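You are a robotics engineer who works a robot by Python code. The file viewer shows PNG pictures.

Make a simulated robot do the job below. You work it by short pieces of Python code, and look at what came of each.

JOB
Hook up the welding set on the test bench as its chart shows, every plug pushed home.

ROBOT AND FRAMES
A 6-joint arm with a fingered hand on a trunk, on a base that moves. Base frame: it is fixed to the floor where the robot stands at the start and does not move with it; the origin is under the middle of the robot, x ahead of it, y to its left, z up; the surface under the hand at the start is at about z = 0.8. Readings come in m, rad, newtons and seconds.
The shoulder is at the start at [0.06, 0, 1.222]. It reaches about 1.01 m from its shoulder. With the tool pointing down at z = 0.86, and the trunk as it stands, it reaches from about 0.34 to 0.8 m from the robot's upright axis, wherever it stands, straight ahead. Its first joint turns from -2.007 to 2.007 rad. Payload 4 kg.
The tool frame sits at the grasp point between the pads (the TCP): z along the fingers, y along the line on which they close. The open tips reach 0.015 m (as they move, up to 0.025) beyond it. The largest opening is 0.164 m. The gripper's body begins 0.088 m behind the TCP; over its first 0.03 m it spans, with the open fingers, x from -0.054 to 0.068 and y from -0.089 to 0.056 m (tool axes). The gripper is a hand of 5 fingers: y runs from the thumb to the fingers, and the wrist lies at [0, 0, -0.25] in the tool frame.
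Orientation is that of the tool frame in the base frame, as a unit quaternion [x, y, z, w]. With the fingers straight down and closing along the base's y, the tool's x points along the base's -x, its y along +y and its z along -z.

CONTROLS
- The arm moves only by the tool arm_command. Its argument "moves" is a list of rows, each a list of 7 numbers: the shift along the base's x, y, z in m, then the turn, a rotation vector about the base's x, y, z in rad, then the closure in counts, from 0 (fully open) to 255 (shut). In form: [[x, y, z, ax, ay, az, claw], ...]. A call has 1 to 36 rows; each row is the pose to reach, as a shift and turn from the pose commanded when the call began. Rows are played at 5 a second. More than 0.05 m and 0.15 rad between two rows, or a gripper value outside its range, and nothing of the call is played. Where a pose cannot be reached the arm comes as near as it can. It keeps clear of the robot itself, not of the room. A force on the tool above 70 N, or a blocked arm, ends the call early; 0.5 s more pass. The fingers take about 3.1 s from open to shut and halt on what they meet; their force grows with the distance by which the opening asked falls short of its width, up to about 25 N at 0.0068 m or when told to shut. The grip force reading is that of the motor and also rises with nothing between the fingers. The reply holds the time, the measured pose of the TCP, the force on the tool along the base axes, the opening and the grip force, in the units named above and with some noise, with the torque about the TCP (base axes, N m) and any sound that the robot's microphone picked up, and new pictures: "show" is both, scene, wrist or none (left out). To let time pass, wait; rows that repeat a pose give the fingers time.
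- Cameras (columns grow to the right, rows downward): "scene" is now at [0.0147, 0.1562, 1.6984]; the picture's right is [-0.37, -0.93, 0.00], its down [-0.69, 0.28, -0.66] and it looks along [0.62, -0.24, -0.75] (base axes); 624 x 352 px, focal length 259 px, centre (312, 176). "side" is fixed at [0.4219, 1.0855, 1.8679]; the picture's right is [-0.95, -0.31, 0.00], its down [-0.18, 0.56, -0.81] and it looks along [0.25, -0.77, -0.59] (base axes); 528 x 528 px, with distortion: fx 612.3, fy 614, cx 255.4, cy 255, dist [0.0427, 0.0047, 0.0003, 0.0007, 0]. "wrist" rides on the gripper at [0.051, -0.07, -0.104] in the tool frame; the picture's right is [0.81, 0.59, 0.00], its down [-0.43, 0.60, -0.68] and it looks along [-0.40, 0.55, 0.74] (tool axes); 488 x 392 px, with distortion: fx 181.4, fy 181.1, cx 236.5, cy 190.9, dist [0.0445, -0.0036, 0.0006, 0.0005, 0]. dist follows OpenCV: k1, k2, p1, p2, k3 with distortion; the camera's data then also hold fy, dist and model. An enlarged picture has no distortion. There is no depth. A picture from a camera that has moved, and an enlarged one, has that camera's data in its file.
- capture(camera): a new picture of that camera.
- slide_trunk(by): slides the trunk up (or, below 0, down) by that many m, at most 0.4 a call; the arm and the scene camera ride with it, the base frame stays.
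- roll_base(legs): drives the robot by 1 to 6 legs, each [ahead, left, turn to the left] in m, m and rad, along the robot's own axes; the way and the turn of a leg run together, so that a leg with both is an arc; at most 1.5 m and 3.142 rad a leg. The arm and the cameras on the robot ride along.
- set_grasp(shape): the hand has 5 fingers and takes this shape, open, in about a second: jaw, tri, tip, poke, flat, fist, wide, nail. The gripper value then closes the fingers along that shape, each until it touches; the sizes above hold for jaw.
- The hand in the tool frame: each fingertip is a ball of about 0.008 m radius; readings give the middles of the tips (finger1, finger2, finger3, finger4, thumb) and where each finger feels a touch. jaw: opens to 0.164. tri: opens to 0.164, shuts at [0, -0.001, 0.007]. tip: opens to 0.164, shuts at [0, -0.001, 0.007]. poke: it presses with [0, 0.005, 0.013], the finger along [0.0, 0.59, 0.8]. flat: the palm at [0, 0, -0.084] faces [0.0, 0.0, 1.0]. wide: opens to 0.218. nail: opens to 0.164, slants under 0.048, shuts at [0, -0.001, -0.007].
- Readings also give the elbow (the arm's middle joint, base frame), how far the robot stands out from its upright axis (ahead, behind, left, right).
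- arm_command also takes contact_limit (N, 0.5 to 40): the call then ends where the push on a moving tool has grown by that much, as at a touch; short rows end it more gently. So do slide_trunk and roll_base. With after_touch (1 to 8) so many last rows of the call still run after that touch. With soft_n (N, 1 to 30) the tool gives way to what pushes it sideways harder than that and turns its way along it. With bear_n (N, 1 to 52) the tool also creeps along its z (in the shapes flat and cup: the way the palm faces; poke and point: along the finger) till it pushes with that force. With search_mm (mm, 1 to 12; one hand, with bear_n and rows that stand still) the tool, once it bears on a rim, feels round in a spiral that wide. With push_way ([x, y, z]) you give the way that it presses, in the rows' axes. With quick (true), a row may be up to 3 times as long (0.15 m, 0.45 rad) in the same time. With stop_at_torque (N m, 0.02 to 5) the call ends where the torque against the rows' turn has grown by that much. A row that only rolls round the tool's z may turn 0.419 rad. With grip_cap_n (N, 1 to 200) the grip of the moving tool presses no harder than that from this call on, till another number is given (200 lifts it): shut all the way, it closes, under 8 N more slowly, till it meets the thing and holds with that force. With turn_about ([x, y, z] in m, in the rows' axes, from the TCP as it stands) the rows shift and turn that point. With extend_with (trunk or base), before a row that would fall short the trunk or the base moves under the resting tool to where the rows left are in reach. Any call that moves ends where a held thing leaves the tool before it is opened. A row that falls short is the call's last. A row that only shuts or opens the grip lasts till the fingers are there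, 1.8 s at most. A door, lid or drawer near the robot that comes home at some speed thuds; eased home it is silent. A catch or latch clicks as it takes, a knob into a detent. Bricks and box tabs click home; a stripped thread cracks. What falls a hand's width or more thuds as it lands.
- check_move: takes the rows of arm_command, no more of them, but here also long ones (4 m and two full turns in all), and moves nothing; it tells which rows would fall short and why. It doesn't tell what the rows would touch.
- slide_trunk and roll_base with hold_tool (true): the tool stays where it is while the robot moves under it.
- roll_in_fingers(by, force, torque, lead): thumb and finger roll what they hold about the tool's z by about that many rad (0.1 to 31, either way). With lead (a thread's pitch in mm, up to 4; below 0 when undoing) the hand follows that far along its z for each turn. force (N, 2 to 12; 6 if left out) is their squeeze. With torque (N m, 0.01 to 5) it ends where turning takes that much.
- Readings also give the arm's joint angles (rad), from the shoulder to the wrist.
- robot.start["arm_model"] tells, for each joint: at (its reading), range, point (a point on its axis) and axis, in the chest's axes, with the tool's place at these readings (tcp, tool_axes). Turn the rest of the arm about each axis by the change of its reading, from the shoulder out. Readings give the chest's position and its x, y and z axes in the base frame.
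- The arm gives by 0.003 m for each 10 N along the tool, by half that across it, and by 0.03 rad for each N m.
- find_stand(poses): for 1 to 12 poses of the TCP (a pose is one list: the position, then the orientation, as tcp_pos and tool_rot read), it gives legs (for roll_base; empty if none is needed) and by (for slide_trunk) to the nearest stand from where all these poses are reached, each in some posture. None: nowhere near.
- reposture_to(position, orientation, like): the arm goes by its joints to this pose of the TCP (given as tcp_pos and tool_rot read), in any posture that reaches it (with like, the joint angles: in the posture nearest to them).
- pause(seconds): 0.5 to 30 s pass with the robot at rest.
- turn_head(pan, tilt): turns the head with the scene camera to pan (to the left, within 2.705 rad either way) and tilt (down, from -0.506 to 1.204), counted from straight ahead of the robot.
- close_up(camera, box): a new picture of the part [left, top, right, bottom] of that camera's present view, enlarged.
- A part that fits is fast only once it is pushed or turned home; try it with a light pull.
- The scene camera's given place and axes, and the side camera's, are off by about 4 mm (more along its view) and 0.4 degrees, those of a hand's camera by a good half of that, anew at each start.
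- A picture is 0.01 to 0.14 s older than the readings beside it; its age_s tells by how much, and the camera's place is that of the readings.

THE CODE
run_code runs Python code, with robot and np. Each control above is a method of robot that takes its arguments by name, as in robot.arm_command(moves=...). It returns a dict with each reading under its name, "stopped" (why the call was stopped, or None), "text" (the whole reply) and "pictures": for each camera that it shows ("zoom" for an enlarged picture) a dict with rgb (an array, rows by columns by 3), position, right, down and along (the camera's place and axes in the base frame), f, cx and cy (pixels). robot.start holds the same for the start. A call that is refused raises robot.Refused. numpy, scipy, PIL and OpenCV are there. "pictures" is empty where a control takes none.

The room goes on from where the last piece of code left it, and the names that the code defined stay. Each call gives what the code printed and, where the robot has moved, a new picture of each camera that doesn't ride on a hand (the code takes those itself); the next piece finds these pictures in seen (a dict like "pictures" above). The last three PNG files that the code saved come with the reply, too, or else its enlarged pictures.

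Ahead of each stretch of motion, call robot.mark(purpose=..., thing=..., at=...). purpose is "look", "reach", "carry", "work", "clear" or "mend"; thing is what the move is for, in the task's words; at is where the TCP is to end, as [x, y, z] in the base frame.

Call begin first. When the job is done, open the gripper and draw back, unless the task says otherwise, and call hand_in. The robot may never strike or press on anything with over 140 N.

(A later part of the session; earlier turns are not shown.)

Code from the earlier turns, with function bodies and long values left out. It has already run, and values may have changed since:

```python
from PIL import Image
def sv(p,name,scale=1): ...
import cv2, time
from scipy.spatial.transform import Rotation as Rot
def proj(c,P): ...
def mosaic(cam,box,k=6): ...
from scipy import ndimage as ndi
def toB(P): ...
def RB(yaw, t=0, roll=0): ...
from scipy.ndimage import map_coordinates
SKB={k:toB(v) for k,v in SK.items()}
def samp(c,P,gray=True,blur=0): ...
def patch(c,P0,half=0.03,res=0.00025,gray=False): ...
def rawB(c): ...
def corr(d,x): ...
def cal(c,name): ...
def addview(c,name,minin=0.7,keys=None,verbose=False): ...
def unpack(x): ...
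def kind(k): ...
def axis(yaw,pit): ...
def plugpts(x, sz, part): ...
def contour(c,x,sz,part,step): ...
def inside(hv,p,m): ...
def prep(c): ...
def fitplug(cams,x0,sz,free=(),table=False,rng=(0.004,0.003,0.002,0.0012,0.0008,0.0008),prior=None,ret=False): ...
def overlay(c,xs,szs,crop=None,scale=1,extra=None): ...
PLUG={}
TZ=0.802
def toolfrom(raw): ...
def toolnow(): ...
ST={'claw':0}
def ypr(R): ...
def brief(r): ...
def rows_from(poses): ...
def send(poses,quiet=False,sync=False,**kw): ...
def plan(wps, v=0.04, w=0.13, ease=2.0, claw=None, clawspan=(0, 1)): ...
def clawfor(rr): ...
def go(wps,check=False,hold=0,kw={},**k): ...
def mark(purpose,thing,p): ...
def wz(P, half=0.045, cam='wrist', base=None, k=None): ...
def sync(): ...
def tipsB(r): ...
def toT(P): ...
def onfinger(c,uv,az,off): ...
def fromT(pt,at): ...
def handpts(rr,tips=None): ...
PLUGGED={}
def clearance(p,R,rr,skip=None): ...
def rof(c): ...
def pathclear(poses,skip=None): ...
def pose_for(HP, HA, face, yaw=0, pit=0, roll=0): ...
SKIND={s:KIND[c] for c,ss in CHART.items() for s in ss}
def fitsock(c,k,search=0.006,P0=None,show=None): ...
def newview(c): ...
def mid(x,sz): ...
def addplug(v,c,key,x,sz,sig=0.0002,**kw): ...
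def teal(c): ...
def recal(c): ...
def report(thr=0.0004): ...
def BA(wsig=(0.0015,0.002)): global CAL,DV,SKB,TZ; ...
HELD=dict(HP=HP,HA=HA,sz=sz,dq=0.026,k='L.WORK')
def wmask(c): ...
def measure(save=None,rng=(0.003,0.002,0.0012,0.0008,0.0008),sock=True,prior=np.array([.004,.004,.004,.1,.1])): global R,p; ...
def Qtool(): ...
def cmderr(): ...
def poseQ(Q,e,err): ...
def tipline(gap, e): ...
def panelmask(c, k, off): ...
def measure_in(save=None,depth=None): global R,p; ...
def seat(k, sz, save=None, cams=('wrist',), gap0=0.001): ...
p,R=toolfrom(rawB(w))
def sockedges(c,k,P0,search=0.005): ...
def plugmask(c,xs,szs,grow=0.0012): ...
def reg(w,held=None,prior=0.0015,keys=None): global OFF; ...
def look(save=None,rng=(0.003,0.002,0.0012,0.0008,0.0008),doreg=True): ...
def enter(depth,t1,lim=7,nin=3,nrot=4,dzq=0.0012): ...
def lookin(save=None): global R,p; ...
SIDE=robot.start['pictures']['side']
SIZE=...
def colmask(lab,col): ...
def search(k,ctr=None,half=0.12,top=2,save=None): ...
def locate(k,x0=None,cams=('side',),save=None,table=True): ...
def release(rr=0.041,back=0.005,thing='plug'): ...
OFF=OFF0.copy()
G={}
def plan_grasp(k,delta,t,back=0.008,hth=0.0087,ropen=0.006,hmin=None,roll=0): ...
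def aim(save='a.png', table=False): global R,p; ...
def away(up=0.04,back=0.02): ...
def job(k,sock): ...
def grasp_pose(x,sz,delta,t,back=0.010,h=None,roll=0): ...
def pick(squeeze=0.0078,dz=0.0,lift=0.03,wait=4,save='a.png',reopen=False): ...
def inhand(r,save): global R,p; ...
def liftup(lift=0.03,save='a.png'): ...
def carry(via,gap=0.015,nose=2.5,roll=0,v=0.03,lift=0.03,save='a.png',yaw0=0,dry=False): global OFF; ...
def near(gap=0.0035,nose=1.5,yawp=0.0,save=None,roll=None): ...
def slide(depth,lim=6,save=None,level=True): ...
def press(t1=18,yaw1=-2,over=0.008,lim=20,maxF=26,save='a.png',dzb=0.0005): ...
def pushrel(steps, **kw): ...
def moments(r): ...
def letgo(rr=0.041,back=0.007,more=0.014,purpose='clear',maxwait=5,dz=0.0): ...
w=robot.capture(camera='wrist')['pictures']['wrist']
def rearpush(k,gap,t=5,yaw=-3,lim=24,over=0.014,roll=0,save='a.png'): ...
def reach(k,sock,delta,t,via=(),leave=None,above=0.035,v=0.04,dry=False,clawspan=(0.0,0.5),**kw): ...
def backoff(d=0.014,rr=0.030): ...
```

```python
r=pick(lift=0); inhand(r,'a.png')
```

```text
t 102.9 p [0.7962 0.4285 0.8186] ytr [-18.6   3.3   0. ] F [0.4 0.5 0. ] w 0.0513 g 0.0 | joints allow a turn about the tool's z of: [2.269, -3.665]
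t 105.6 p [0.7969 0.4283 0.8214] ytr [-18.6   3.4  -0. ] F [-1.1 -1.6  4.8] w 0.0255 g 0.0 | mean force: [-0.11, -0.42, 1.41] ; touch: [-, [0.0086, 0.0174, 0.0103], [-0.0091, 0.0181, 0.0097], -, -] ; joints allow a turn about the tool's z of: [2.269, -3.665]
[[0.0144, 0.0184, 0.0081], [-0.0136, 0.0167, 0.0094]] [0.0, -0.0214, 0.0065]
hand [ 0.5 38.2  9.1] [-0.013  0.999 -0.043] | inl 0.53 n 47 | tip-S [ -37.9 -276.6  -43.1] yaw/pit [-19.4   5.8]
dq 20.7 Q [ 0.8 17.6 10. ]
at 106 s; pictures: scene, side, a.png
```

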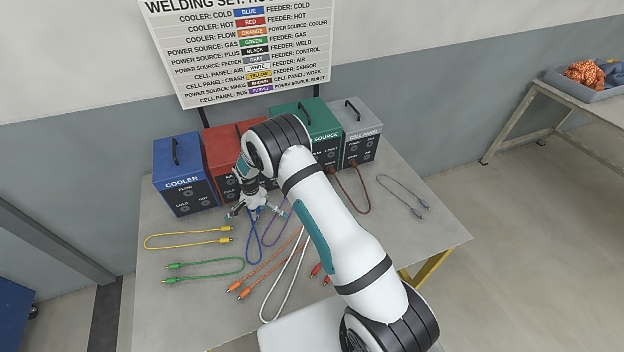

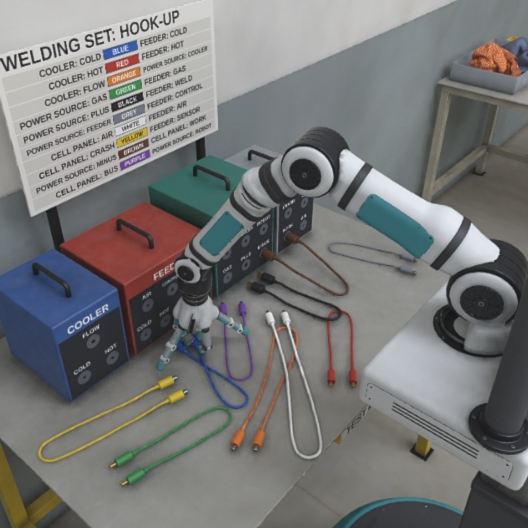

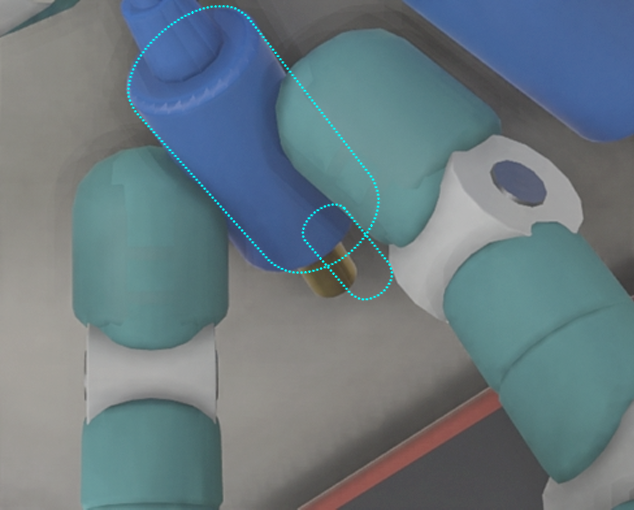

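```python
def multifit(c,x,sz,rng,prior,good=0.93):
    best=None; a=axis(*x[3:]); u=np.array([-np.sin(x[3]),np.cos(x[3]),0]); tried=0
    for da,dy,dp in [(0,0,0),(0,-.1,0),(0,.1,0),(-.004,0,0),(0,0,-.1),(0,0,.1),(-.004,-.1,0),(-.004,.1,0),(-.004,0,-.12),(-.008,0,0),(-.008,-.12,0),(-.008,.12,0),(.004,0,0),(0,-.2,0),(0,.2,0),(0,0,-.2),(0,0,.2)]:
        Q=x[:3]-a*0.025+a*da; x0=np.r_[Q+axis(x[3]+dy,x[4]+dp)*0.025,x[3]+dy,x[4]+dp]
        try: x1,_,inf=fitplug([c],x0,sz,rng=rng,prior=prior)
        except Exception: continue
        sc=inf['inl']**2*inf['n']; tried+=1
        if best is None or sc>best[0]: best=(sc,x1,inf)
        if best[2]['inl']>good and tried>=3: break
    return best[1],best[2]
def measure(save=None,rng=(0.003,0.002,0.0012,0.0008,0.0008),sock=False,prior=np.array([.004,.004,.003,.12,.12])):
    global p,R
    w=robot.capture(camera='wrist')['pictures']['wrist']; p,R=toolfrom(rawB(w)); sz=HELD['sz']
    x=fromT(HELD['HP'],HELD['HA']); c=wz(x[:3]-axis(*x[3:])*0.004,0.036,base=w); c['mask']=wmask(c)
    x,inf=multifit(c,x,sz,(0.003,0.002,0.0012,0.0008,0.0008),prior); HELD['HP'],HELD['HA']=toT(x[:3]),axis(*x[3:])@R; HELD['inl']=inf['inl']
    HELD['x']=np.r_[x[:3]+OFF,x[3:]]; HELD['c']=c; HELD['w']=w
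    print('hand %s %s | inl %.2f n %d | yaw/pit %s'%(np.round(HELD['HP']*1000,1),np.round(HELD['HA'],3),inf['inl'],inf['n'],np.round(np.degrees(x[3:]),1)))
    if save:
        c2=dict(c); c2['rgb']=(255*(c['rgb']/255.)**0.7).astype(np.uint8); Image.fromarray(overlay(c2,[x],[sz],scale=1.1)).save(save)
    return HELD['x']
t0=time.time(); inhand(r,'a.png'); print(time.time()-t0)
```

```text
hand [-3.1 37.7 10.8] [-0.141  0.99   0.026] | inl 0.98 n 44 | yaw/pit [-26.8   1.9]
dq 20.4 Q [-0.3 17.6 10.3]
4.960321664810181
at 106 s; pictures: a.png
```

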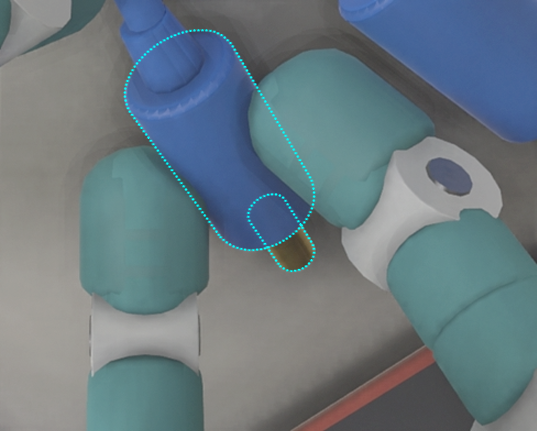

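```python
HELD['HP'][2]-=0.002
r=carry([([0.72,0.50,0.865],(-20,4,0)),([0.665,0.62,0.865],(0,7,0)),([0.73,0.688,0.86],(8,10,0))],nose=9,gap=0.016,lift=0.035)
```

```text
18 end [0.8165 0.6863 0.8565] [ 8.2 10.6  0. ] {'table': (np.float64(34.7), 14), 'unit': (np.float64(17.2), 14), 'plugs': (np.float64(314.1), 0)}
t 110.0 p [0.8148 0.6845 0.8574] ytr [ 8.2 10.9 -0.2] F [ 0.4 -0.9  0.5] w 0.0255 g 0.2 | joints allow a turn about the tool's z of: [2.443, -3.491]
[[0.0119, 0.0171, 0.0067], [-0.0118, 0.0165, 0.0065]]
LOST
at 110 s; pictures: scene, side
```

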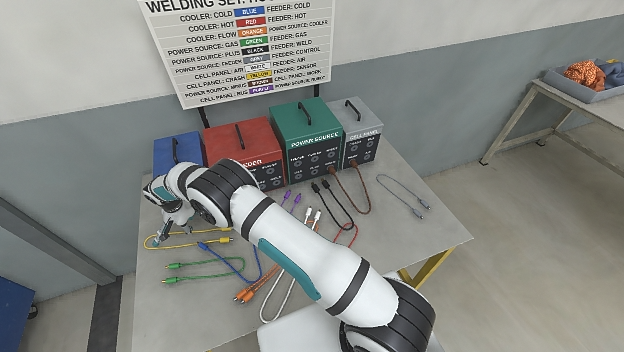

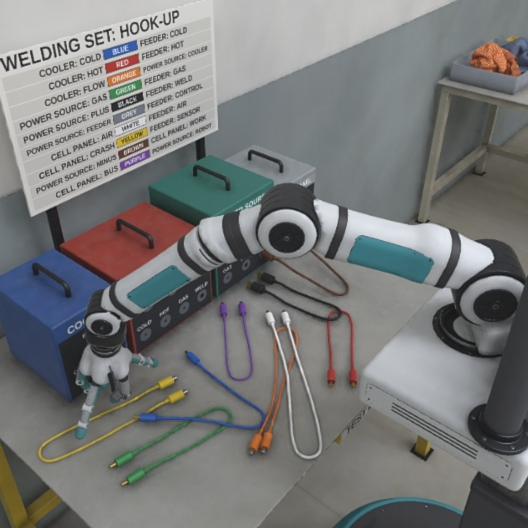

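```python
def topview(n0=0.38,n1=0.90,l0=-0.32,l1=0.89,res=0.001,save='a.png',cam='side',z=None):
    base=SIDE if cam=='side' else robot.capture(camera=cam)['pictures'][cam]; b=cal(base,cam); z=TZ+0.006 if z is None else z
    uv=proj(b,np.array([[n,l,z] for n in(n0,n1) for l in(l0,l1)])); W,H=(528,528) if cam=='side' else (624,352)
    box=[float(max(0,uv[:,0].min())),float(max(0,uv[:,1].min())),float(min(W,uv[:,0].max())),float(min(H,uv[:,1].max()))]
    k=float(np.clip(0.0023/res*(1.2 if cam=='side' else 2),1.5,6))
    box[2]=max(box[2],box[0]+W/k); box[3]=max(box[3],box[1]+H/k)
    if box[2]>W: box[0]-=box[2]-W; box[2]=W
    if box[3]>H: box[1]-=box[3]-H; box[3]=H
    c=cal(mosaic(cam,box,k=k),cam)
    N,L=np.meshgrid(np.arange(n1,n0,-res),np.arange(l1,l0,-res),indexing='ij'); im=np.nan_to_num(samp(c,np.stack([N,L,0*N+z],-1),False)).clip(0,255); im=(255*(im/255)**0.8).astype(np.uint8).copy()
    for n in np.arange(np.ceil(n0*10)/10,n1,0.1):
        for l in np.arange(np.ceil(l0*10)/10,l1,0.1): cv2.drawMarker(im,(int((l1-l)/res),int((n1-n)/res)),(0,255,255),cv2.MARKER_CROSS,7,1)
        cv2.putText(im,'%.1f'%n,(2,int((n1-n)/res)+4),0,0.45,(0,255,255),1)
    for l in np.arange(np.ceil(l0*10)/10,l1,0.1): cv2.putText(im,'%.1f'%l,(int((l1-l)/res)-12,im.shape[0]-4),0,0.45,(0,255,255),1)
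    Image.fromarray(im).save(save)
topview(0.40,0.88,0.30,0.86,res=0.0006)
o=search('blue2',ctr=[0.75,0.57],half=0.15,top=2)
```

```text
blue2 [(1.12, [0.7932, 0.461, -10]), (1.09, [0.7374, 0.6622, 40])]
at 110 s; pictures: a.png
```

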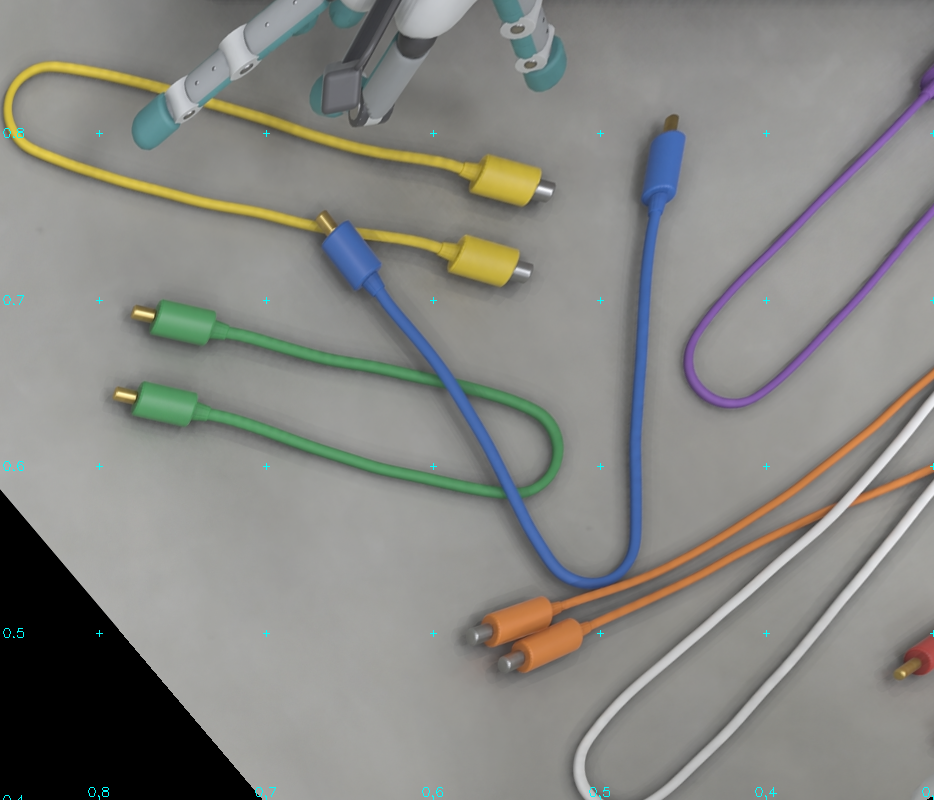

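```python
locate('blue1',o[0][1],save='b.png'); locate('blue2',o[1][1],table=False)
job('blue1','F.COLD'); pg,eg=plan_grasp('blue1',9,0.5,back=0.006,hth=0.0085,ropen=0.006)
mark('reach',G['thing'],pg)
wps=[(np.array([0.77,0.64,0.90]),(6,7,0)),(pg+[0,0,0.075],eg)]
r=go(wps,check=True)
r=robot.set_grasp(shape='nail'); ST['claw']=0
c=clawfor(G['ro']); p0=ST['p'].copy()
r=send([(p0+[0,0,-0.045*min(1,(i+1)/10)],ST['R'],min(c,c*(i+1)/9)) for i in range(11)]); print(r['fingertips'])
aim()
```

```text
blue1 [0.7937 0.4613 0.8115] [-10.   -0.1] moved [0.5 0.3] inl 0.98 n 115
blue2 [0.7455 0.6565 0.8017] [38.4  1. ] moved [ 8.1 -5.7] inl 0.88 n 135
grasp [0.7415 0.4667 0.8176] [-1.   0.5  0. ] h 9.0 rc 29.2
t 112.2 p [0.7379 0.4677 0.8935] ytr [-0.8  0.6 -0.1] F [-0.6 -0.3  0.6] w 0.0255 g 0.0 | joints allow a turn about the tool's z of: [2.618, -3.316]
t 115.8 p [0.7395 0.4694 0.849 ] ytr [-0.9  0.7 -0.3] F [-0.6 -0.2  0. ] w 0.0559 g 0.1 | joints allow a turn about the tool's z of: [2.618, -3.316]
[[0.1131, -0.0368, -0.0102], [0.0201, 0.028, -0.0034], [-0.0198, 0.0274, -0.0036], [-0.1123, -0.0358, -0.0102], [0.0003, -0.0351, -0.0016]]
aim blue1 d [ 1.4 -1.   0.3] [0.3 0.2] inl 1.00 n 109 track [-0.3  1.1  1.2] [ 0.1  0.2 -0.2]
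at 116 s; pictures: scene, side, b.png, a.png
```

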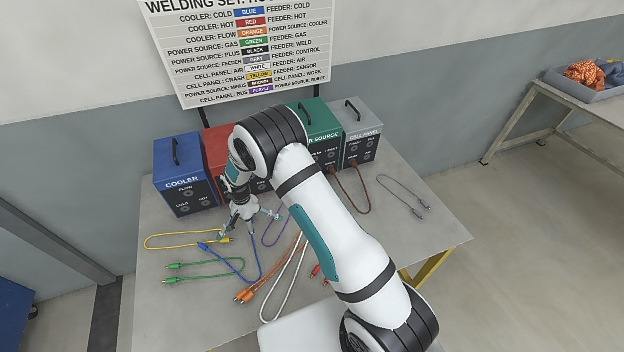

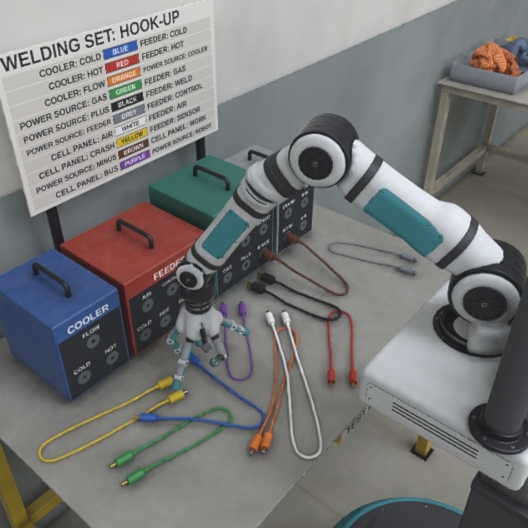

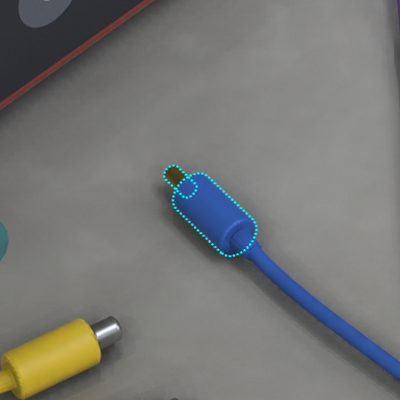

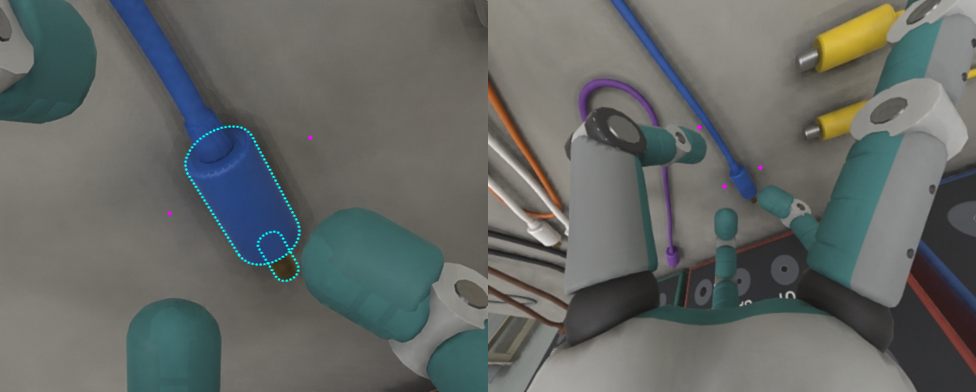

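```python
pg=G['pg']-G['perr']*0.5; e=(G['eg'][0],-1.0,0); Rg=RB(*e); p0=ST['p'].copy(); c=ST['claw']; zt=0.8055; poses=[]
zs=np.r_[np.arange(p0[2]-0.006,zt+0.005,-0.006),zt+0.004,zt+0.002,zt,zt-0.001]
for i,z_ in enumerate(zs):
    v=min(1,(i+1)/3); poses.append((np.r_[(p0+(pg-p0)*v)[:2],z_],RB(ypr(ST['R'])[0]*(1-v)+e[0]*v,0.5*(1-v)+e[1]*v,0),c))
r=send(poses,contact_limit=3); print(r['fingertips'])
p,R=toolnow(); x=G['x']; c_=wz(mid(x,PLUG['blue1'][1]),0.036); c_['mask']=wmask(c_); x1,inf=multifit(c_,x,SIZE['hose'],(0.003,0.002,0.0012,0.0008,0.0008),np.array([.004,.004,.003,.12,.12]))
print(x1,inf['inl'],toT(x1[:3]),axis(*x1[3:])@R); Image.fromarray(overlay(c_,[x1],[SIZE['hose']],scale=1.1)).save('a.png')
Sd=wz(p+[0.01,0,0.02],0.07,'side'); sv(Sd,'b.png',1.3)
```

```text
t 118.5 p [0.742  0.4664 0.806 ] ytr [-0.8 -0.5  0.1] F [-0.6 -0.6  2.2] w 0.0539 g 0.1 | touch: [[0.1103, -0.0299, -0.0079], -, [-0.0178, 0.0264, 0.0045], -, -] ; joints allow a turn about the tool's z of: [2.618, -3.316]
[[0.1126, -0.0362, -0.0106], [0.0211, 0.0276, -0.0043], [-0.0212, 0.0279, -0.0034], [-0.1139, -0.0371, -0.0107], [-0.0003, -0.0352, -0.0028]]
[ 0.7916  0.4624  0.8151 -0.1653  0.1235] 1.0 [-0.0033  0.0503 -0.0112] [-0.1519  0.9793 -0.1339]
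at 118 s; pictures: scene, side, a.png, b.png
```

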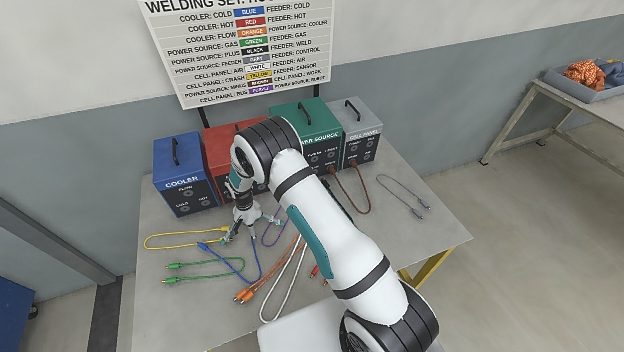

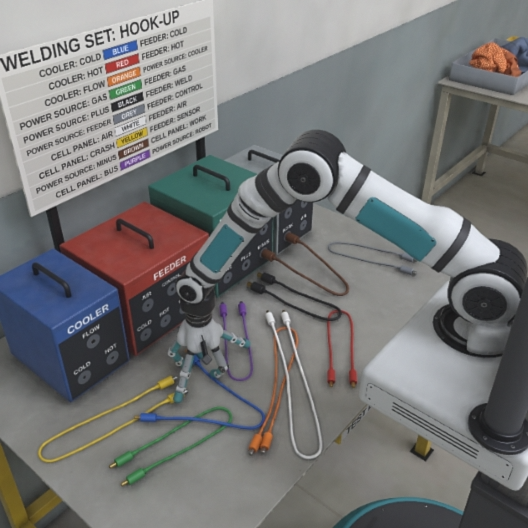

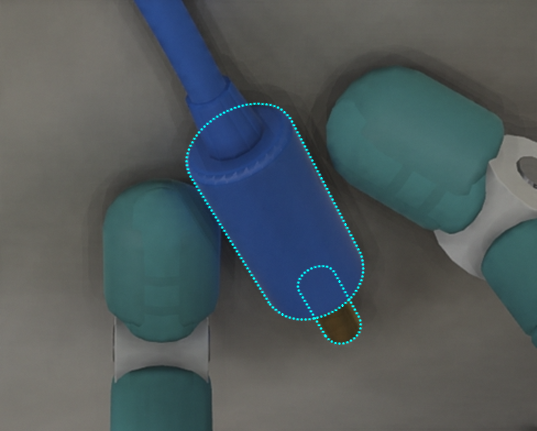

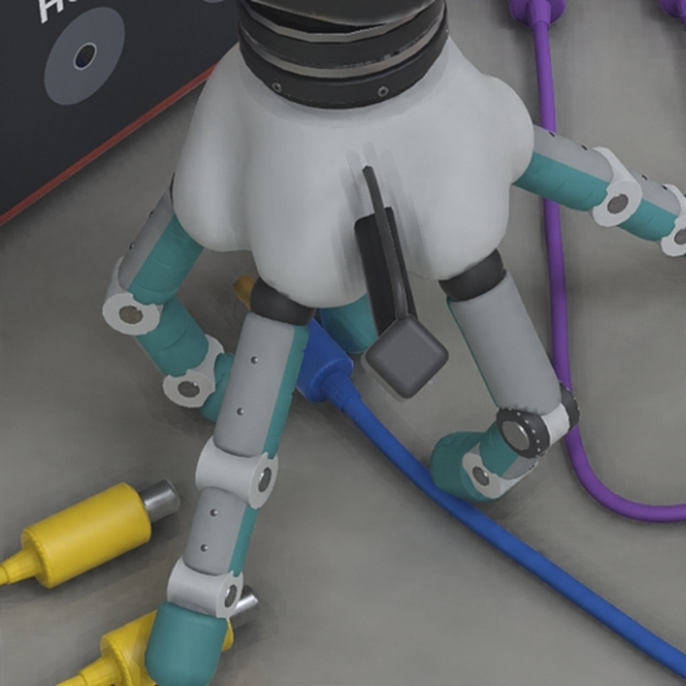

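```python
HELD['Qt']=np.array([0,0.0235,-0.0035]); Q=ST['p']+ST['R']@HELD['Qt']+[0,0.0005,0.0008]; e=ypr(ST['R']); c0=ST['claw']; c1=clawfor(G['rc']-0.0082); poses=[]
for dy,f in((3,0),(6,0),(6,0),(4,0.3),(1,0.6),(0,1),(0,1),(0,1),(0,1),(0,1)):
    Rr=RB(e[0]+dy,e[1],0); poses.append((Q-Rr@HELD['Qt'],Rr,c0+(c1-c0)*f))
r=send(poses); print(r['fingertips'])
p,R=toolnow(); HELD.update(HP=np.array([-0.003,0.044,-0.006]),HA=np.array([-0.15,0.988,0]),sz=SIZE['hose'],k='F.COLD',dq=0.026); measure('a.png')
Sd=wz(p+[0.01,0,0.02],0.07,'side'); sv(Sd,'b.png',1.3)
```

```text
t 121.0 p [0.7414 0.4659 0.8062] ytr [-0.6 -0.7 -0.2] F [ 0.4 -0.6  2.6] w 0.0261 g 0.2 | mean force: [0.19, -0.12, 0.3] ; touch: [-, [0.0089, 0.0158, -0.0056], [-0.0083, 0.017, -0.0059], -, -] ; joints allow a turn about the tool's z of: [2.618, -3.316]
[[0.1099, -0.0357, -0.0076], [0.0151, 0.016, -0.0078], [-0.0152, 0.0162, -0.007], [-0.1124, -0.036, -0.0098], [-0.0003, -0.0225, -0.0072]]
hand [-2.5 43.3 -9.5] [-0.089  0.985 -0.151] | inl 1.00 n 68 | yaw/pit [-5.7  8.1]
at 122 s; pictures: scene, side, a.png, b.png
```

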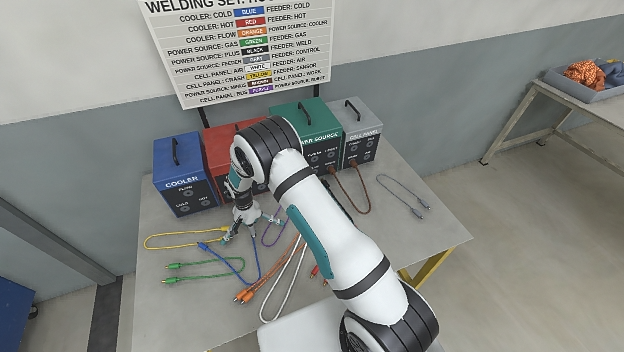

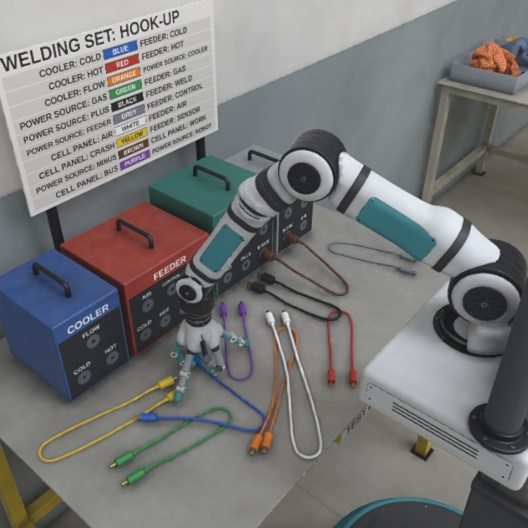

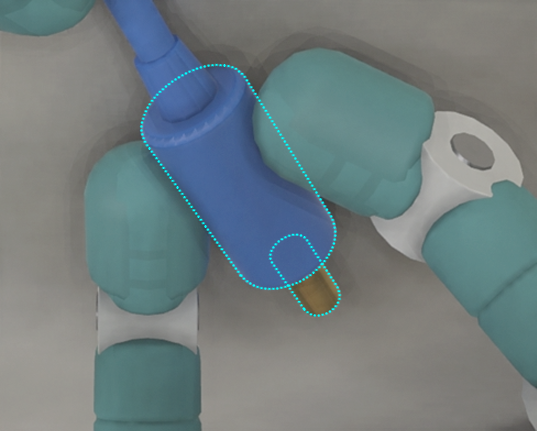

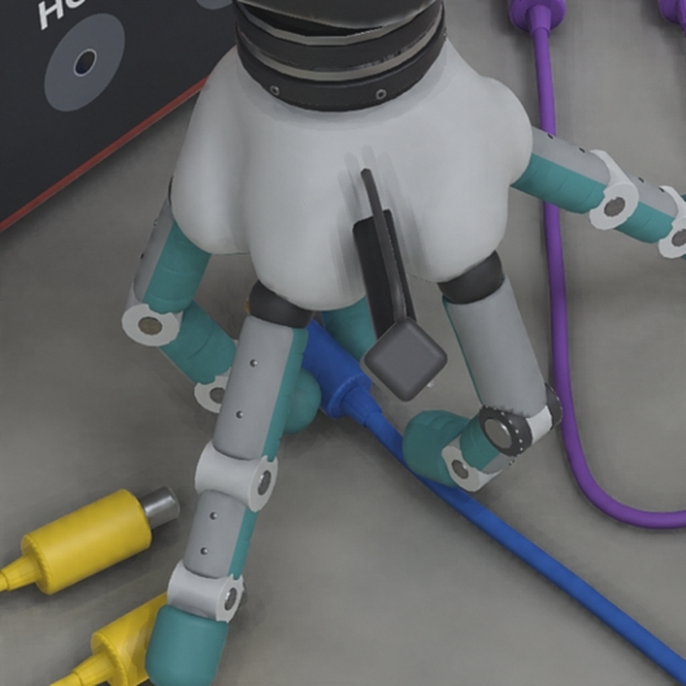

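```python
mark('mend',G['thing'],ST['p']+[0,0,0.035])
c1=clawfor(0.035); c0=ST['claw']; p0=ST['p'].copy(); Rr=ST['R']
r=send([(p0+[0,0,0.001],Rr,c0+(c1-c0)*0.4),(p0+[0,0,0.002],Rr,c0+(c1-c0)*0.8)]+[(p0+[0,0,0.002],Rr,c1)]*5); print(r['fingertips'][1:3])
for i in range(5):
    if not('touch' in r and any(t is not None for t in r['touch'][1:3])): break
    r=robot.pause(seconds=0.5); print(r['time'],r['fingertips'][1:3],'touch' in r)
r=go([(p0+[0,0,0.048],(ypr(Rr)[0],-1,0))],v=0.02,ease=1)
r=robot.set_grasp(shape='tri'); ST['claw']=0
o=search('blue1',half=0.06); locate('blue1',o[0][1],save='b.png')
w=robot.capture(camera='wrist')['pictures']['wrist']; sv(w,'a.png',1.5)
```

```text
t 123.9 p [0.743  0.4658 0.8076] ytr [-0.6 -0.7 -0.2] F [0.5 0.  0.4] w 0.0543 g 0.2 | mean force: [0.14, 0.02, -0.09] ; joints allow a turn about the tool's z of: [2.618, -3.316]
[[0.0207, 0.0289, -0.0042], [-0.0209, 0.0278, -0.004]]
t 125.1 p [0.7417 0.4685 0.8533] ytr [-0.6 -0.7 -0.2] F [-0.1 -0.2  0.5] w 0.0543 g 0.0 | joints allow a turn about the tool's z of: [2.618, -3.316]
blue1 [(0.96, [0.7947, 0.4613, -10]), (0.73, [0.74, 0.4763, 160])]
blue1 [0.7959 0.4605 0.8115] [-11.2   0. ] moved [ 1.2 -0.8] inl 0.89 n 84
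at 126 s; pictures: scene, side, b.png, a.png
```

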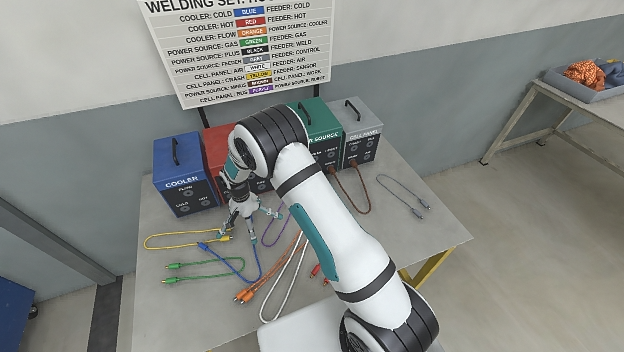

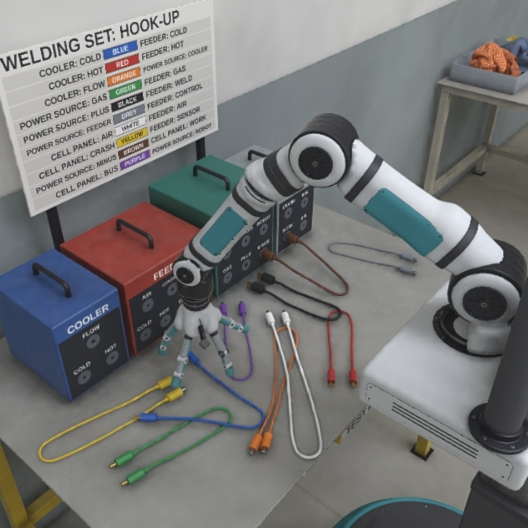

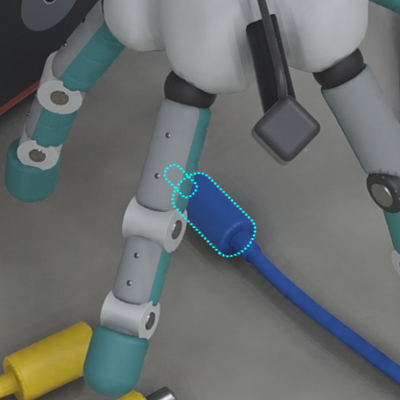

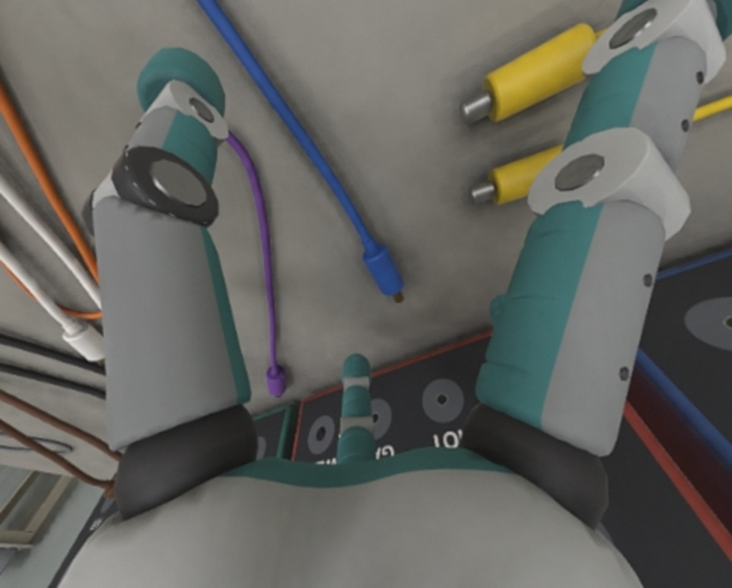

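```python
RCAB={'weld':0.0042,'hose':0.0032,'data':0.0023}
def trace(k,c=None,back=0.007):
    x,sz=PLUG[k]; a=axis(x[3],0); u=np.array([-a[1],a[0],0]); Q=x[:3]-a*(sz[1]-back); out={}; prev=0; slope=0
    c=c or wz(Q-a*0.03,0.06,'side',base=SIDE); lab=prep(c)
    ref=None
    for d in np.arange(0.022,0.085,0.005):
        z=TZ+RCAB[kind(k)]+(sz[0]-RCAB[kind(k)])*np.clip(1-(d-0.018)/0.055,0,1); s=prev+slope+np.arange(-0.007,0.00701,0.0002)
        P=Q-a*d+np.outer(s,u); P[:,2]=z; uv=proj(c,P); L=np.stack([map_coordinates(lab[...,j],[uv[:,1],uv[:,0]],order=1,mode='nearest') for j in range(3)],-1)
        m=colmask(L,k[:-1])
        if m.sum()>=5:
            lb,n=ndi.label(m); cs_=[(abs(s[lb==i].mean()-prev-slope),s[lb==i].mean()) for i in range(1,n+1) if (lb==i).sum()>=4]
            if cs_: new=min(cs_)[1]; slope=0.5*slope+0.5*(new-prev); prev=new; out[round(d*1000)]=round(new*1000,1); continue
        prev+=slope
    print('lead offset (left +) behind Q:',{a:float(b) for a,b in out.items() if a%10==2}); return out
trace('blue1');
def plan_grasp(k,delta,t,back=0.007,hth=0.0085,ropen=0.006,hmin=None,roll=0):
    x,sz=PLUG[k]; rc=(sz[0]+0.008)/np.cos(np.radians(delta))/0.5878; ro=rc+ropen
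    h=max(0.0075 if hmin is None else hmin,hth+(ro+0.809*rc)*np.sin(np.radians(t)))
    pg,eg,_=grasp_pose(x,sz,delta,t,back=back,h=h,roll=roll)
    G.update(k=k,delta=delta,t=t,back=back,h=h,rc=rc,ro=ro,pg=pg,eg=eg,roll=roll); print('grasp',pg,np.round(eg,1),'h %.1f rc %.1f'%(h*1000,rc*1000),'thumb at',round(-(ro+0.809*rc)*np.sin(np.radians(delta))*1000,1))
    return pg,eg
plan_grasp('blue1',-12,-1,back=0.008); aim()
```

```text
lead offset (left +) behind Q: {22: -0.2, 32: -0.8, 42: -1.9, 52: -3.4, 62: -5.1, 72: -7.0, 82: -8.4}
grasp [0.7476 0.4751 0.8167] [-23.2  -1.    0. ] h 7.5 rc 29.5 thumb at 12.3
aim blue1 d [ 1.  -0.  -0.1] [1.4 2.7] inl 1.00 n 119 track [ 0.2  2.4 -0.2] [ 0.1  0.4 -0.2]
at 126 s; pictures: a.png
```

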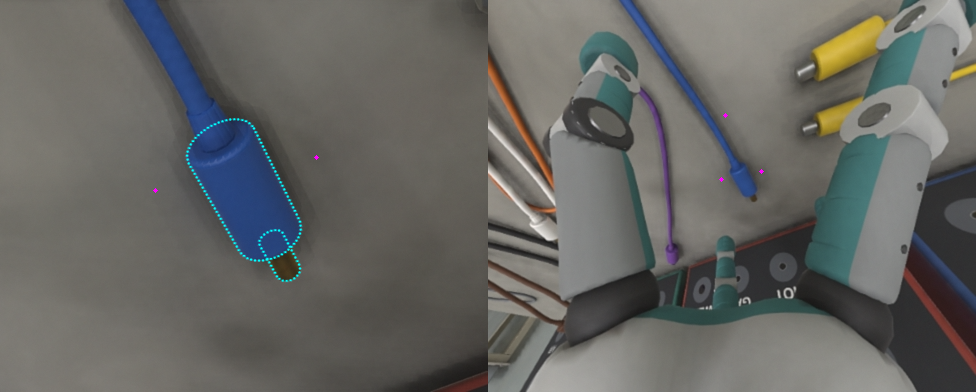

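```python
def pick(squeeze=0.008,dz=0.0,wait=5,save='a.png',pre=0):
    k=G['k']; pg=G['pg']-G['perr']*0.5+[0,0,dz]; Rg=RB(*G['eg']); p0=ST['p'].copy(); R0=ST['R']; c=clawfor(G['ro']); c0=ST['claw']; poses=[]
    rv=Rot.from_matrix(Rg@R0.T).as_rotvec(); mark('reach',G['thing'],pg); hi=pg[2]+0.024
    m=max(pre,2,int(np.ceil(np.linalg.norm(rv)/0.08)))
    for i in range(m):
        u=(i+1)/m; poses.append((np.r_[(p0+(pg-p0)*u)[:2],p0[2]+(min(hi,p0[2])-p0[2])*u],Rot.from_rotvec(rv*u).as_matrix()@R0,c0+(c-c0)*min(1,u*1.15)))
    for h in(0.018,0.012,0.007,0.003,0.001,0): 
        if pg[2]+h<poses[-1][0][2]: poses.append((pg+[0,0,h],Rg,c))
    r=send(poses,contact_limit=4); ST['yaw']=G['eg'][0]
    if r['stopped'] and ST['p'][2]-pg[2]>0.0035: print('stopped high',ST['p']-pg); return r
    if r['stopped']: ST['p'][2]-=0.0005
    c1=clawfor(G['rc']-squeeze); p0=ST['p'].copy(); Rg=ST['R']
    r=send([(p0,Rg,c+(c1-c)*0.4),(p0,Rg,c+(c1-c)*0.7)]+[(p0,Rg,c1)]*wait); print(r['fingertips'][1:3],r['fingertips'][4])
    if not('touch' in r and all(t is not None for t in r['touch'][1:3])): print('NO GRIP'); return r
    inhand(r,save); print('plug axis below tips by %.1f'%((Qtool()[2]-np.mean(np.array(r['fingertips'])[1:3,2]))*1000)); return r
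r=pick(pre=9)
```

```text
t 129.6 p [0.7471 0.4727 0.8173] ytr [-21.5  -0.6  -0.1] F [-0.1 -0.   0.4] w 0.0547 g 0.0 | joints allow a turn about the tool's z of: [2.269, -3.665]
t 132.9 p [0.7486 0.4741 0.8199] ytr [-21.5  -0.5  -0. ] F [ 0.9 -0.5  4.7] w 0.0296 g 0.0 | mean force: [0.16, 0.15, 0.21] ; touch: [-, [0.0101, 0.02, 0.0065], [-0.0078, 0.0191, 0.0069], -, -] ; joints allow a turn about the tool's z of: [2.269, -3.665] ; stopped in row 7: the held thing left the tool; the commanded pose is now the measured one
[[0.0165, 0.0192, 0.0085], [-0.0141, 0.0187, 0.0072]] [0.0006, -0.0214, 0.0065]
hand [ 5.1 36.  -5.3] [ 0.119  0.98  -0.159] | inl 0.78 n 37 | yaw/pit [-14.5   8.7]
dq 17.4 Q [ 3.  19.  -2.5]
plug axis below tips by -10.4
at 134 s; pictures: scene, side, a.png
```

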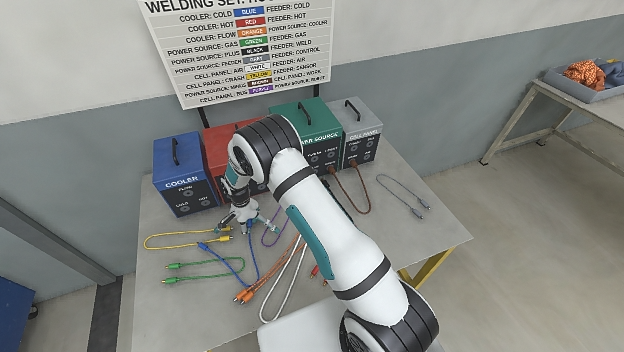

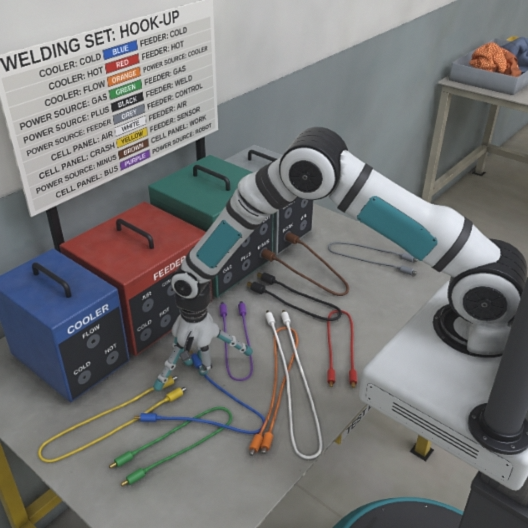

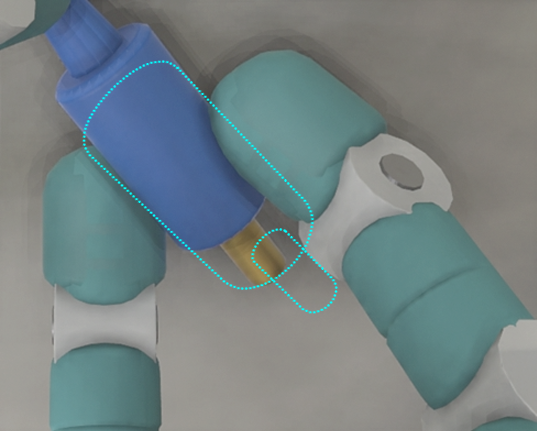

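```python
HELD['HP']=np.array([0.004,0.031,0.005]); HELD['HA']=np.array([0.15,0.988,-0.03]); measure('a.png')
for i in range(3):
    r=robot.pause(seconds=0.5); print(r['time'],r['fingertips'][1:3],r['fingertips'][4],r['width'],r['finger_force'],np.round(toB(r['wrist_force']),1),r.get('touch'))
measure('b.png')
```

```text
hand [-0.5 32.6  1.9] [ 0.033  0.973 -0.227] | inl 1.00 n 80 | yaw/pit [-19.4  12.6]
134.5 [[0.015, 0.018, 0.0077], [-0.0144, 0.0175, 0.0072]] [0.0007, -0.0221, 0.0074] 0.0271 0.0 [ 1.3 -0.8  6.2] [None, [0.0095, 0.0196, 0.0062], [-0.0097, 0.0183, 0.0066], None, None]
135.0 [[0.0145, 0.0179, 0.007], [-0.0144, 0.0175, 0.0072]] [-0.0005, -0.0225, 0.008] 0.0247 0.0 [ 0.8 -1.6  6.2] [None, [0.0087, 0.0183, 0.0075], [-0.009, 0.0175, 0.0075], None, None]
135.5 [[0.0145, 0.0179, 0.007], [-0.0144, 0.0175, 0.0072]] [0.0005, -0.0226, 0.0061] 0.0265 0.0 [ 1.5 -1.2  6.3] [None, [0.0102, 0.0185, 0.0067], [-0.0091, 0.017, 0.0068], None, None]
hand [-0.3 31.6  0.8] [ 0.039  0.965 -0.26 ] | inl 1.00 n 77 | yaw/pit [-19.1  14.5]
at 136 s; pictures: scene, side, a.png, b.png
```

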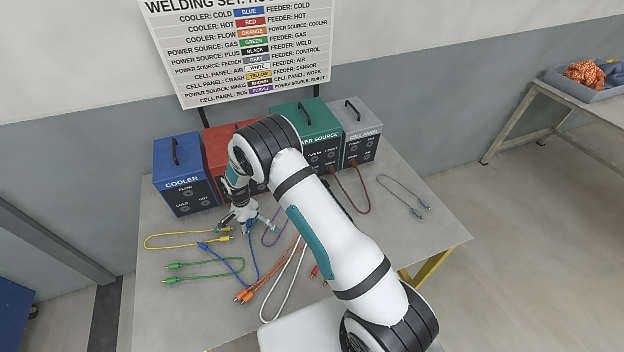

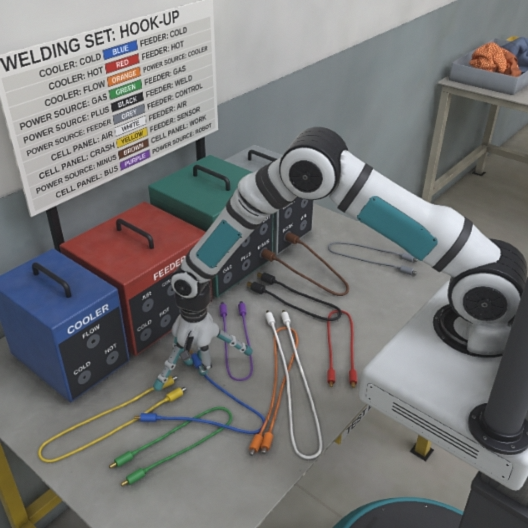

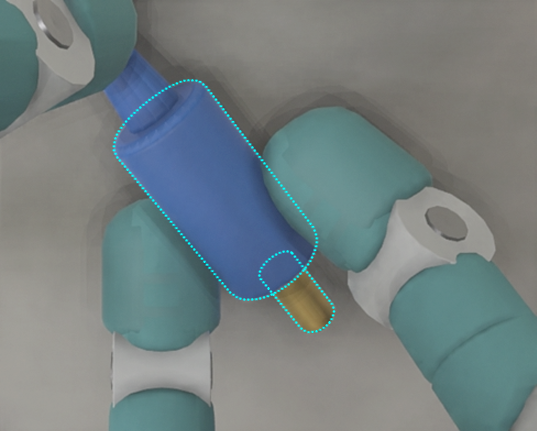

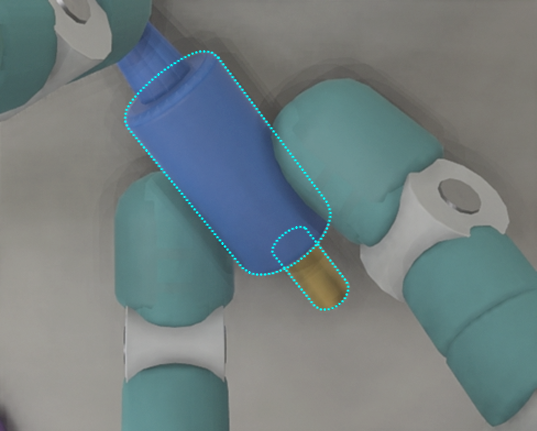

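```python
sync(); mark('mend',G['thing'],ST['p']+[0,0,0.028])
c1=clawfor(0.036); p0=ST['p'].copy(); Rr=ST['R']
r=send([(p0+[0,0,0.004],Rr,c1)]*2+[(p0+[0,0,0.006],Rr,c1)]*4); print(r['fingertips'][1:3])
for i in range(5):
    if not('touch' in r and any(t is not None for t in r['touch'][1:3])): break
    r=robot.pause(seconds=0.5); print(r['time'],r['fingertips'][1:3],'touch' in r)
r=go([(p0+[0,0,0.026],(ypr(Rr)[0],-0.5,0))],v=0.012,ease=1)
w=robot.capture(camera='wrist')['pictures']['wrist']; sv(w,'b.png',1.3)
o=search('blue1',half=0.06)
```

```text
t 137.2 p [0.7473 0.4715 0.8239] ytr [-21.5  -0.5  -0.2] F [ 0.4 -0.5 -0.6] w 0.0567 g 0.2 | mean force: [-0.12, 0.28, -0.24] ; joints allow a turn about the tool's z of: [2.269, -3.665]
[[0.0177, 0.0313, 0.0059], [-0.0203, 0.0313, 0.006]]
t 138.2 p [0.7475 0.4725 0.8423] ytr [-21.5  -0.5  -0.2] F [-0.5 -0.5  0.3] w 0.056 g 0.1 | joints allow a turn about the tool's z of: [2.269, -3.665]
blue1 [(0.93, [0.793, 0.4569, -10]), (0.72, [0.7375, 0.4669, 170])]
at 138 s; pictures: scene, side, b.png
```

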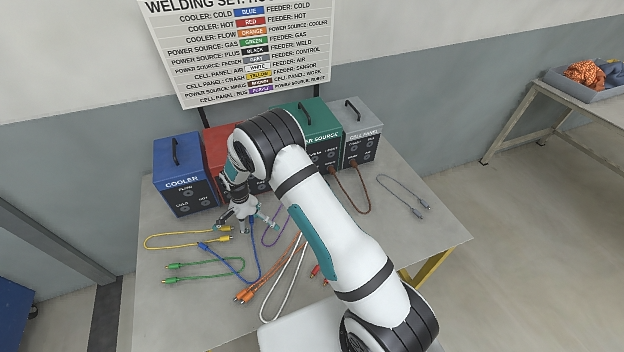

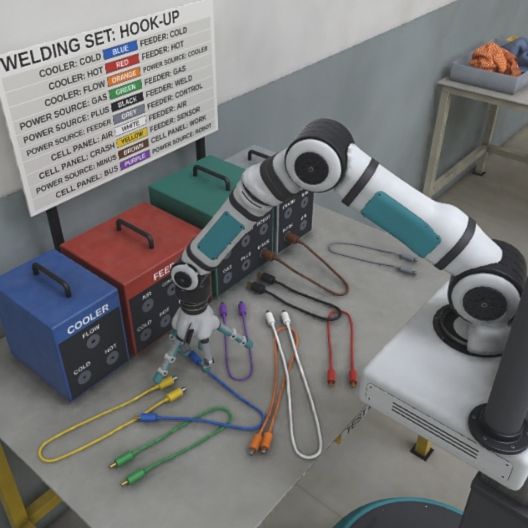

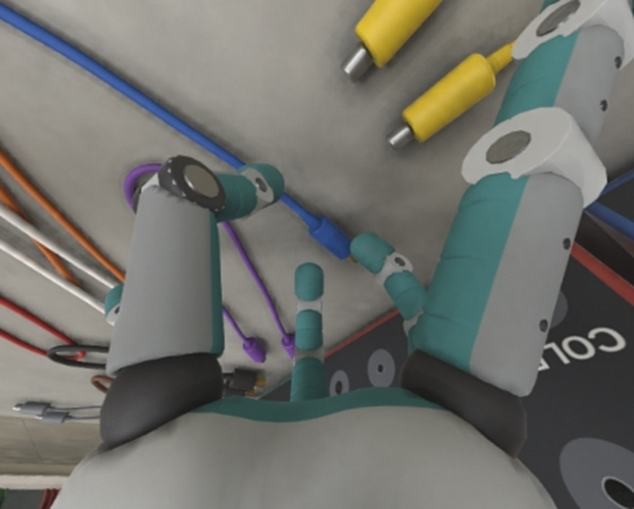

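```python
PLUG['blue1']=(np.r_[0.793,0.4569,TZ+0.009,np.radians(-11),0],SIZE['hose'])
plan_grasp('blue1',-17,0,back=0.009,hth=0.0085); aim('b.png'); PLUG['blue1']=(G['x'],SIZE['hose']); trace('blue1')
def descend(pre=0,dz=0):
    pg=G['pg']-G['perr']*0.5+[0,0,dz]; Rg=RB(*G['eg']); p0=ST['p'].copy(); R0=ST['R']; c=clawfor(G['ro']); c0=ST['claw']; poses=[]
    if abs(c-c0)<6: c=c0
    rv=Rot.from_matrix(Rg@R0.T).as_rotvec(); mark('reach',G['thing'],pg); hi=pg[2]+0.024
    m=max(pre,2,int(np.ceil(np.linalg.norm(rv)/0.08)))
    for i in range(m):
        u=(i+1)/m; poses.append((np.r_[(p0+(pg-p0)*u)[:2],p0[2]+(min(hi,p0[2])-p0[2])*u],Rot.from_rotvec(rv*u).as_matrix()@R0,c0+(c-c0)*min(1,u*1.15)))
    for h in(0.018,0.012,0.007,0.003,0.001,0): 
        if pg[2]+h<poses[-1][0][2]: poses.append((pg+[0,0,h],Rg,c))
    r=send(poses,contact_limit=4,show='wrist'); ST['yaw']=G['eg'][0]; print(r['fingertips'][1:3]); return r
r=descend()
def quickfit(r,HP,HA,sz):
    c=cal(r['pictures']['wrist'],'wrist'); p_,R_=toolfrom(c['raw']); k=3
    u=proj(c,p_+R_@HP)[0]; c2=dict(c); c2['rgb']=cv2.resize(c['rgb'],None,fx=k,fy=k,interpolation=cv2.INTER_CUBIC); c2['f']=c['f']*k; c2['fy']=c['fy']*k; c2['cx']=(c['cx']+.5)*k-.5; c2['cy']=(c['cy']+.5)*k-.5
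    return c2['rgb'][int(150*k):int(250*k),int(185*k):int(315*k)]
SM=[r]
if not r['stopped']:
    c1=clawfor(G['rc']-0.008); p0=ST['p'].copy()
    SM.append(send([(p0+[0,0,0.0003],ST['R'],c1),(p0+[0,0,0.0006],ST['R'],c1)],show='wrist'))
    for i in range(2): SM.append(send([(ST['p']+[0,0,0.0002],ST['R'],c1)],show='wrist'))
    for s_ in SM: print(s_['time'],s_['fingertips'][1:3],s_['fingertips'][4])
    Image.fromarray(np.hstack([quickfit(s_,np.array([0,0.04,0.007]),None,None) for s_ in SM])).save('c.png')
    inhand(SM[-1],'a.png')
```

```text
grasp [0.7459 0.4733 0.8173] [-28.   0.   0.] h 8.5 rc 30.2 thumb at 17.7
aim blue1 d [-0.5  0.4  0.4] [-0.9  2.8] inl 1.00 n 97 track [-2.1  0.7 -3.7] [ 0.  -0.  -0.1]
lead offset (left +) behind Q: {22: 1.6, 52: -3.3, 62: -4.8, 72: -6.5, 82: -7.6}
t 140.3 p [0.7451 0.4744 0.8168] ytr [-28.9  -0.2   0.2] F [-0.3 -1.  -0.5] w 0.056 g 0.1 | joints allow a turn about the tool's z of: [2.094, -3.84]
[[0.0207, 0.0281, 0.0058], [-0.0206, 0.0288, 0.0062]]
t 142.2 p [0.7446 0.473  0.8179] ytr [-28.9  -0.2   0.2] F [1.1 0.3 0.1] w 0.0244 g 0.0 | touch: [[0.0946, -0.0264, 0.0036], [0.0073, 0.0077, 0.004], [-0.0091, 0.0132, 0.0062], -, -] ; joints allow a turn about the tool's z of: [2.094, -3.84]
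t 143.5 p [0.7443 0.4743 0.8178] ytr [-28.9  -0.    0.3] F [-0.3  0.2  1.7] w 0.0293 g 0.0 | touch: [-, [0.0108, 0.0222, 0.0102], [-0.0086, 0.019, 0.0081], -, -] ; joints allow a turn about the tool's z of: [2.094, -3.84] ; stopped in row 1: the held thing left the tool; the commanded pose is now the measured one
t 144.2 p [0.7433 0.474  0.8166] ytr [-28.9  -0.1   0.1] F [ 0.9 -0.6  0.4] w 0.0282 g 0.1 | touch: [-, [0.0087, 0.0199, 0.0072], [-0.0096, 0.0167, 0.0078], -, -] ; joints allow a turn about the tool's z of: [2.094, -3.84]
140.3 [[0.0207, 0.0281, 0.0058], [-0.0206, 0.0288, 0.0062]] [-0.0001, -0.0365, 0.0064]
142.2 [[0.0124, 0.0061, 0.0022], [-0.0143, 0.0145, 0.0057]] [-0.0006, -0.0103, 0.0018]
143.5 [[0.0147, 0.0214, 0.0077], [-0.015, 0.0199, 0.0068]] [0.0002, -0.0244, 0.0061]
144.2 [[0.0145, 0.0185, 0.0081], [-0.0156, 0.0181, 0.0075]] [-0.0006, -0.0222, 0.0056]
hand [ 4.6 45.2  3.2] [ 0.198  0.978 -0.063] | inl 1.00 n 54 | yaw/pit [-17.6   3.6]
dq 27.5 Q [-0.9 18.3  4.9]
at 146 s; pictures: scene, side, b.png, c.png, a.png
```

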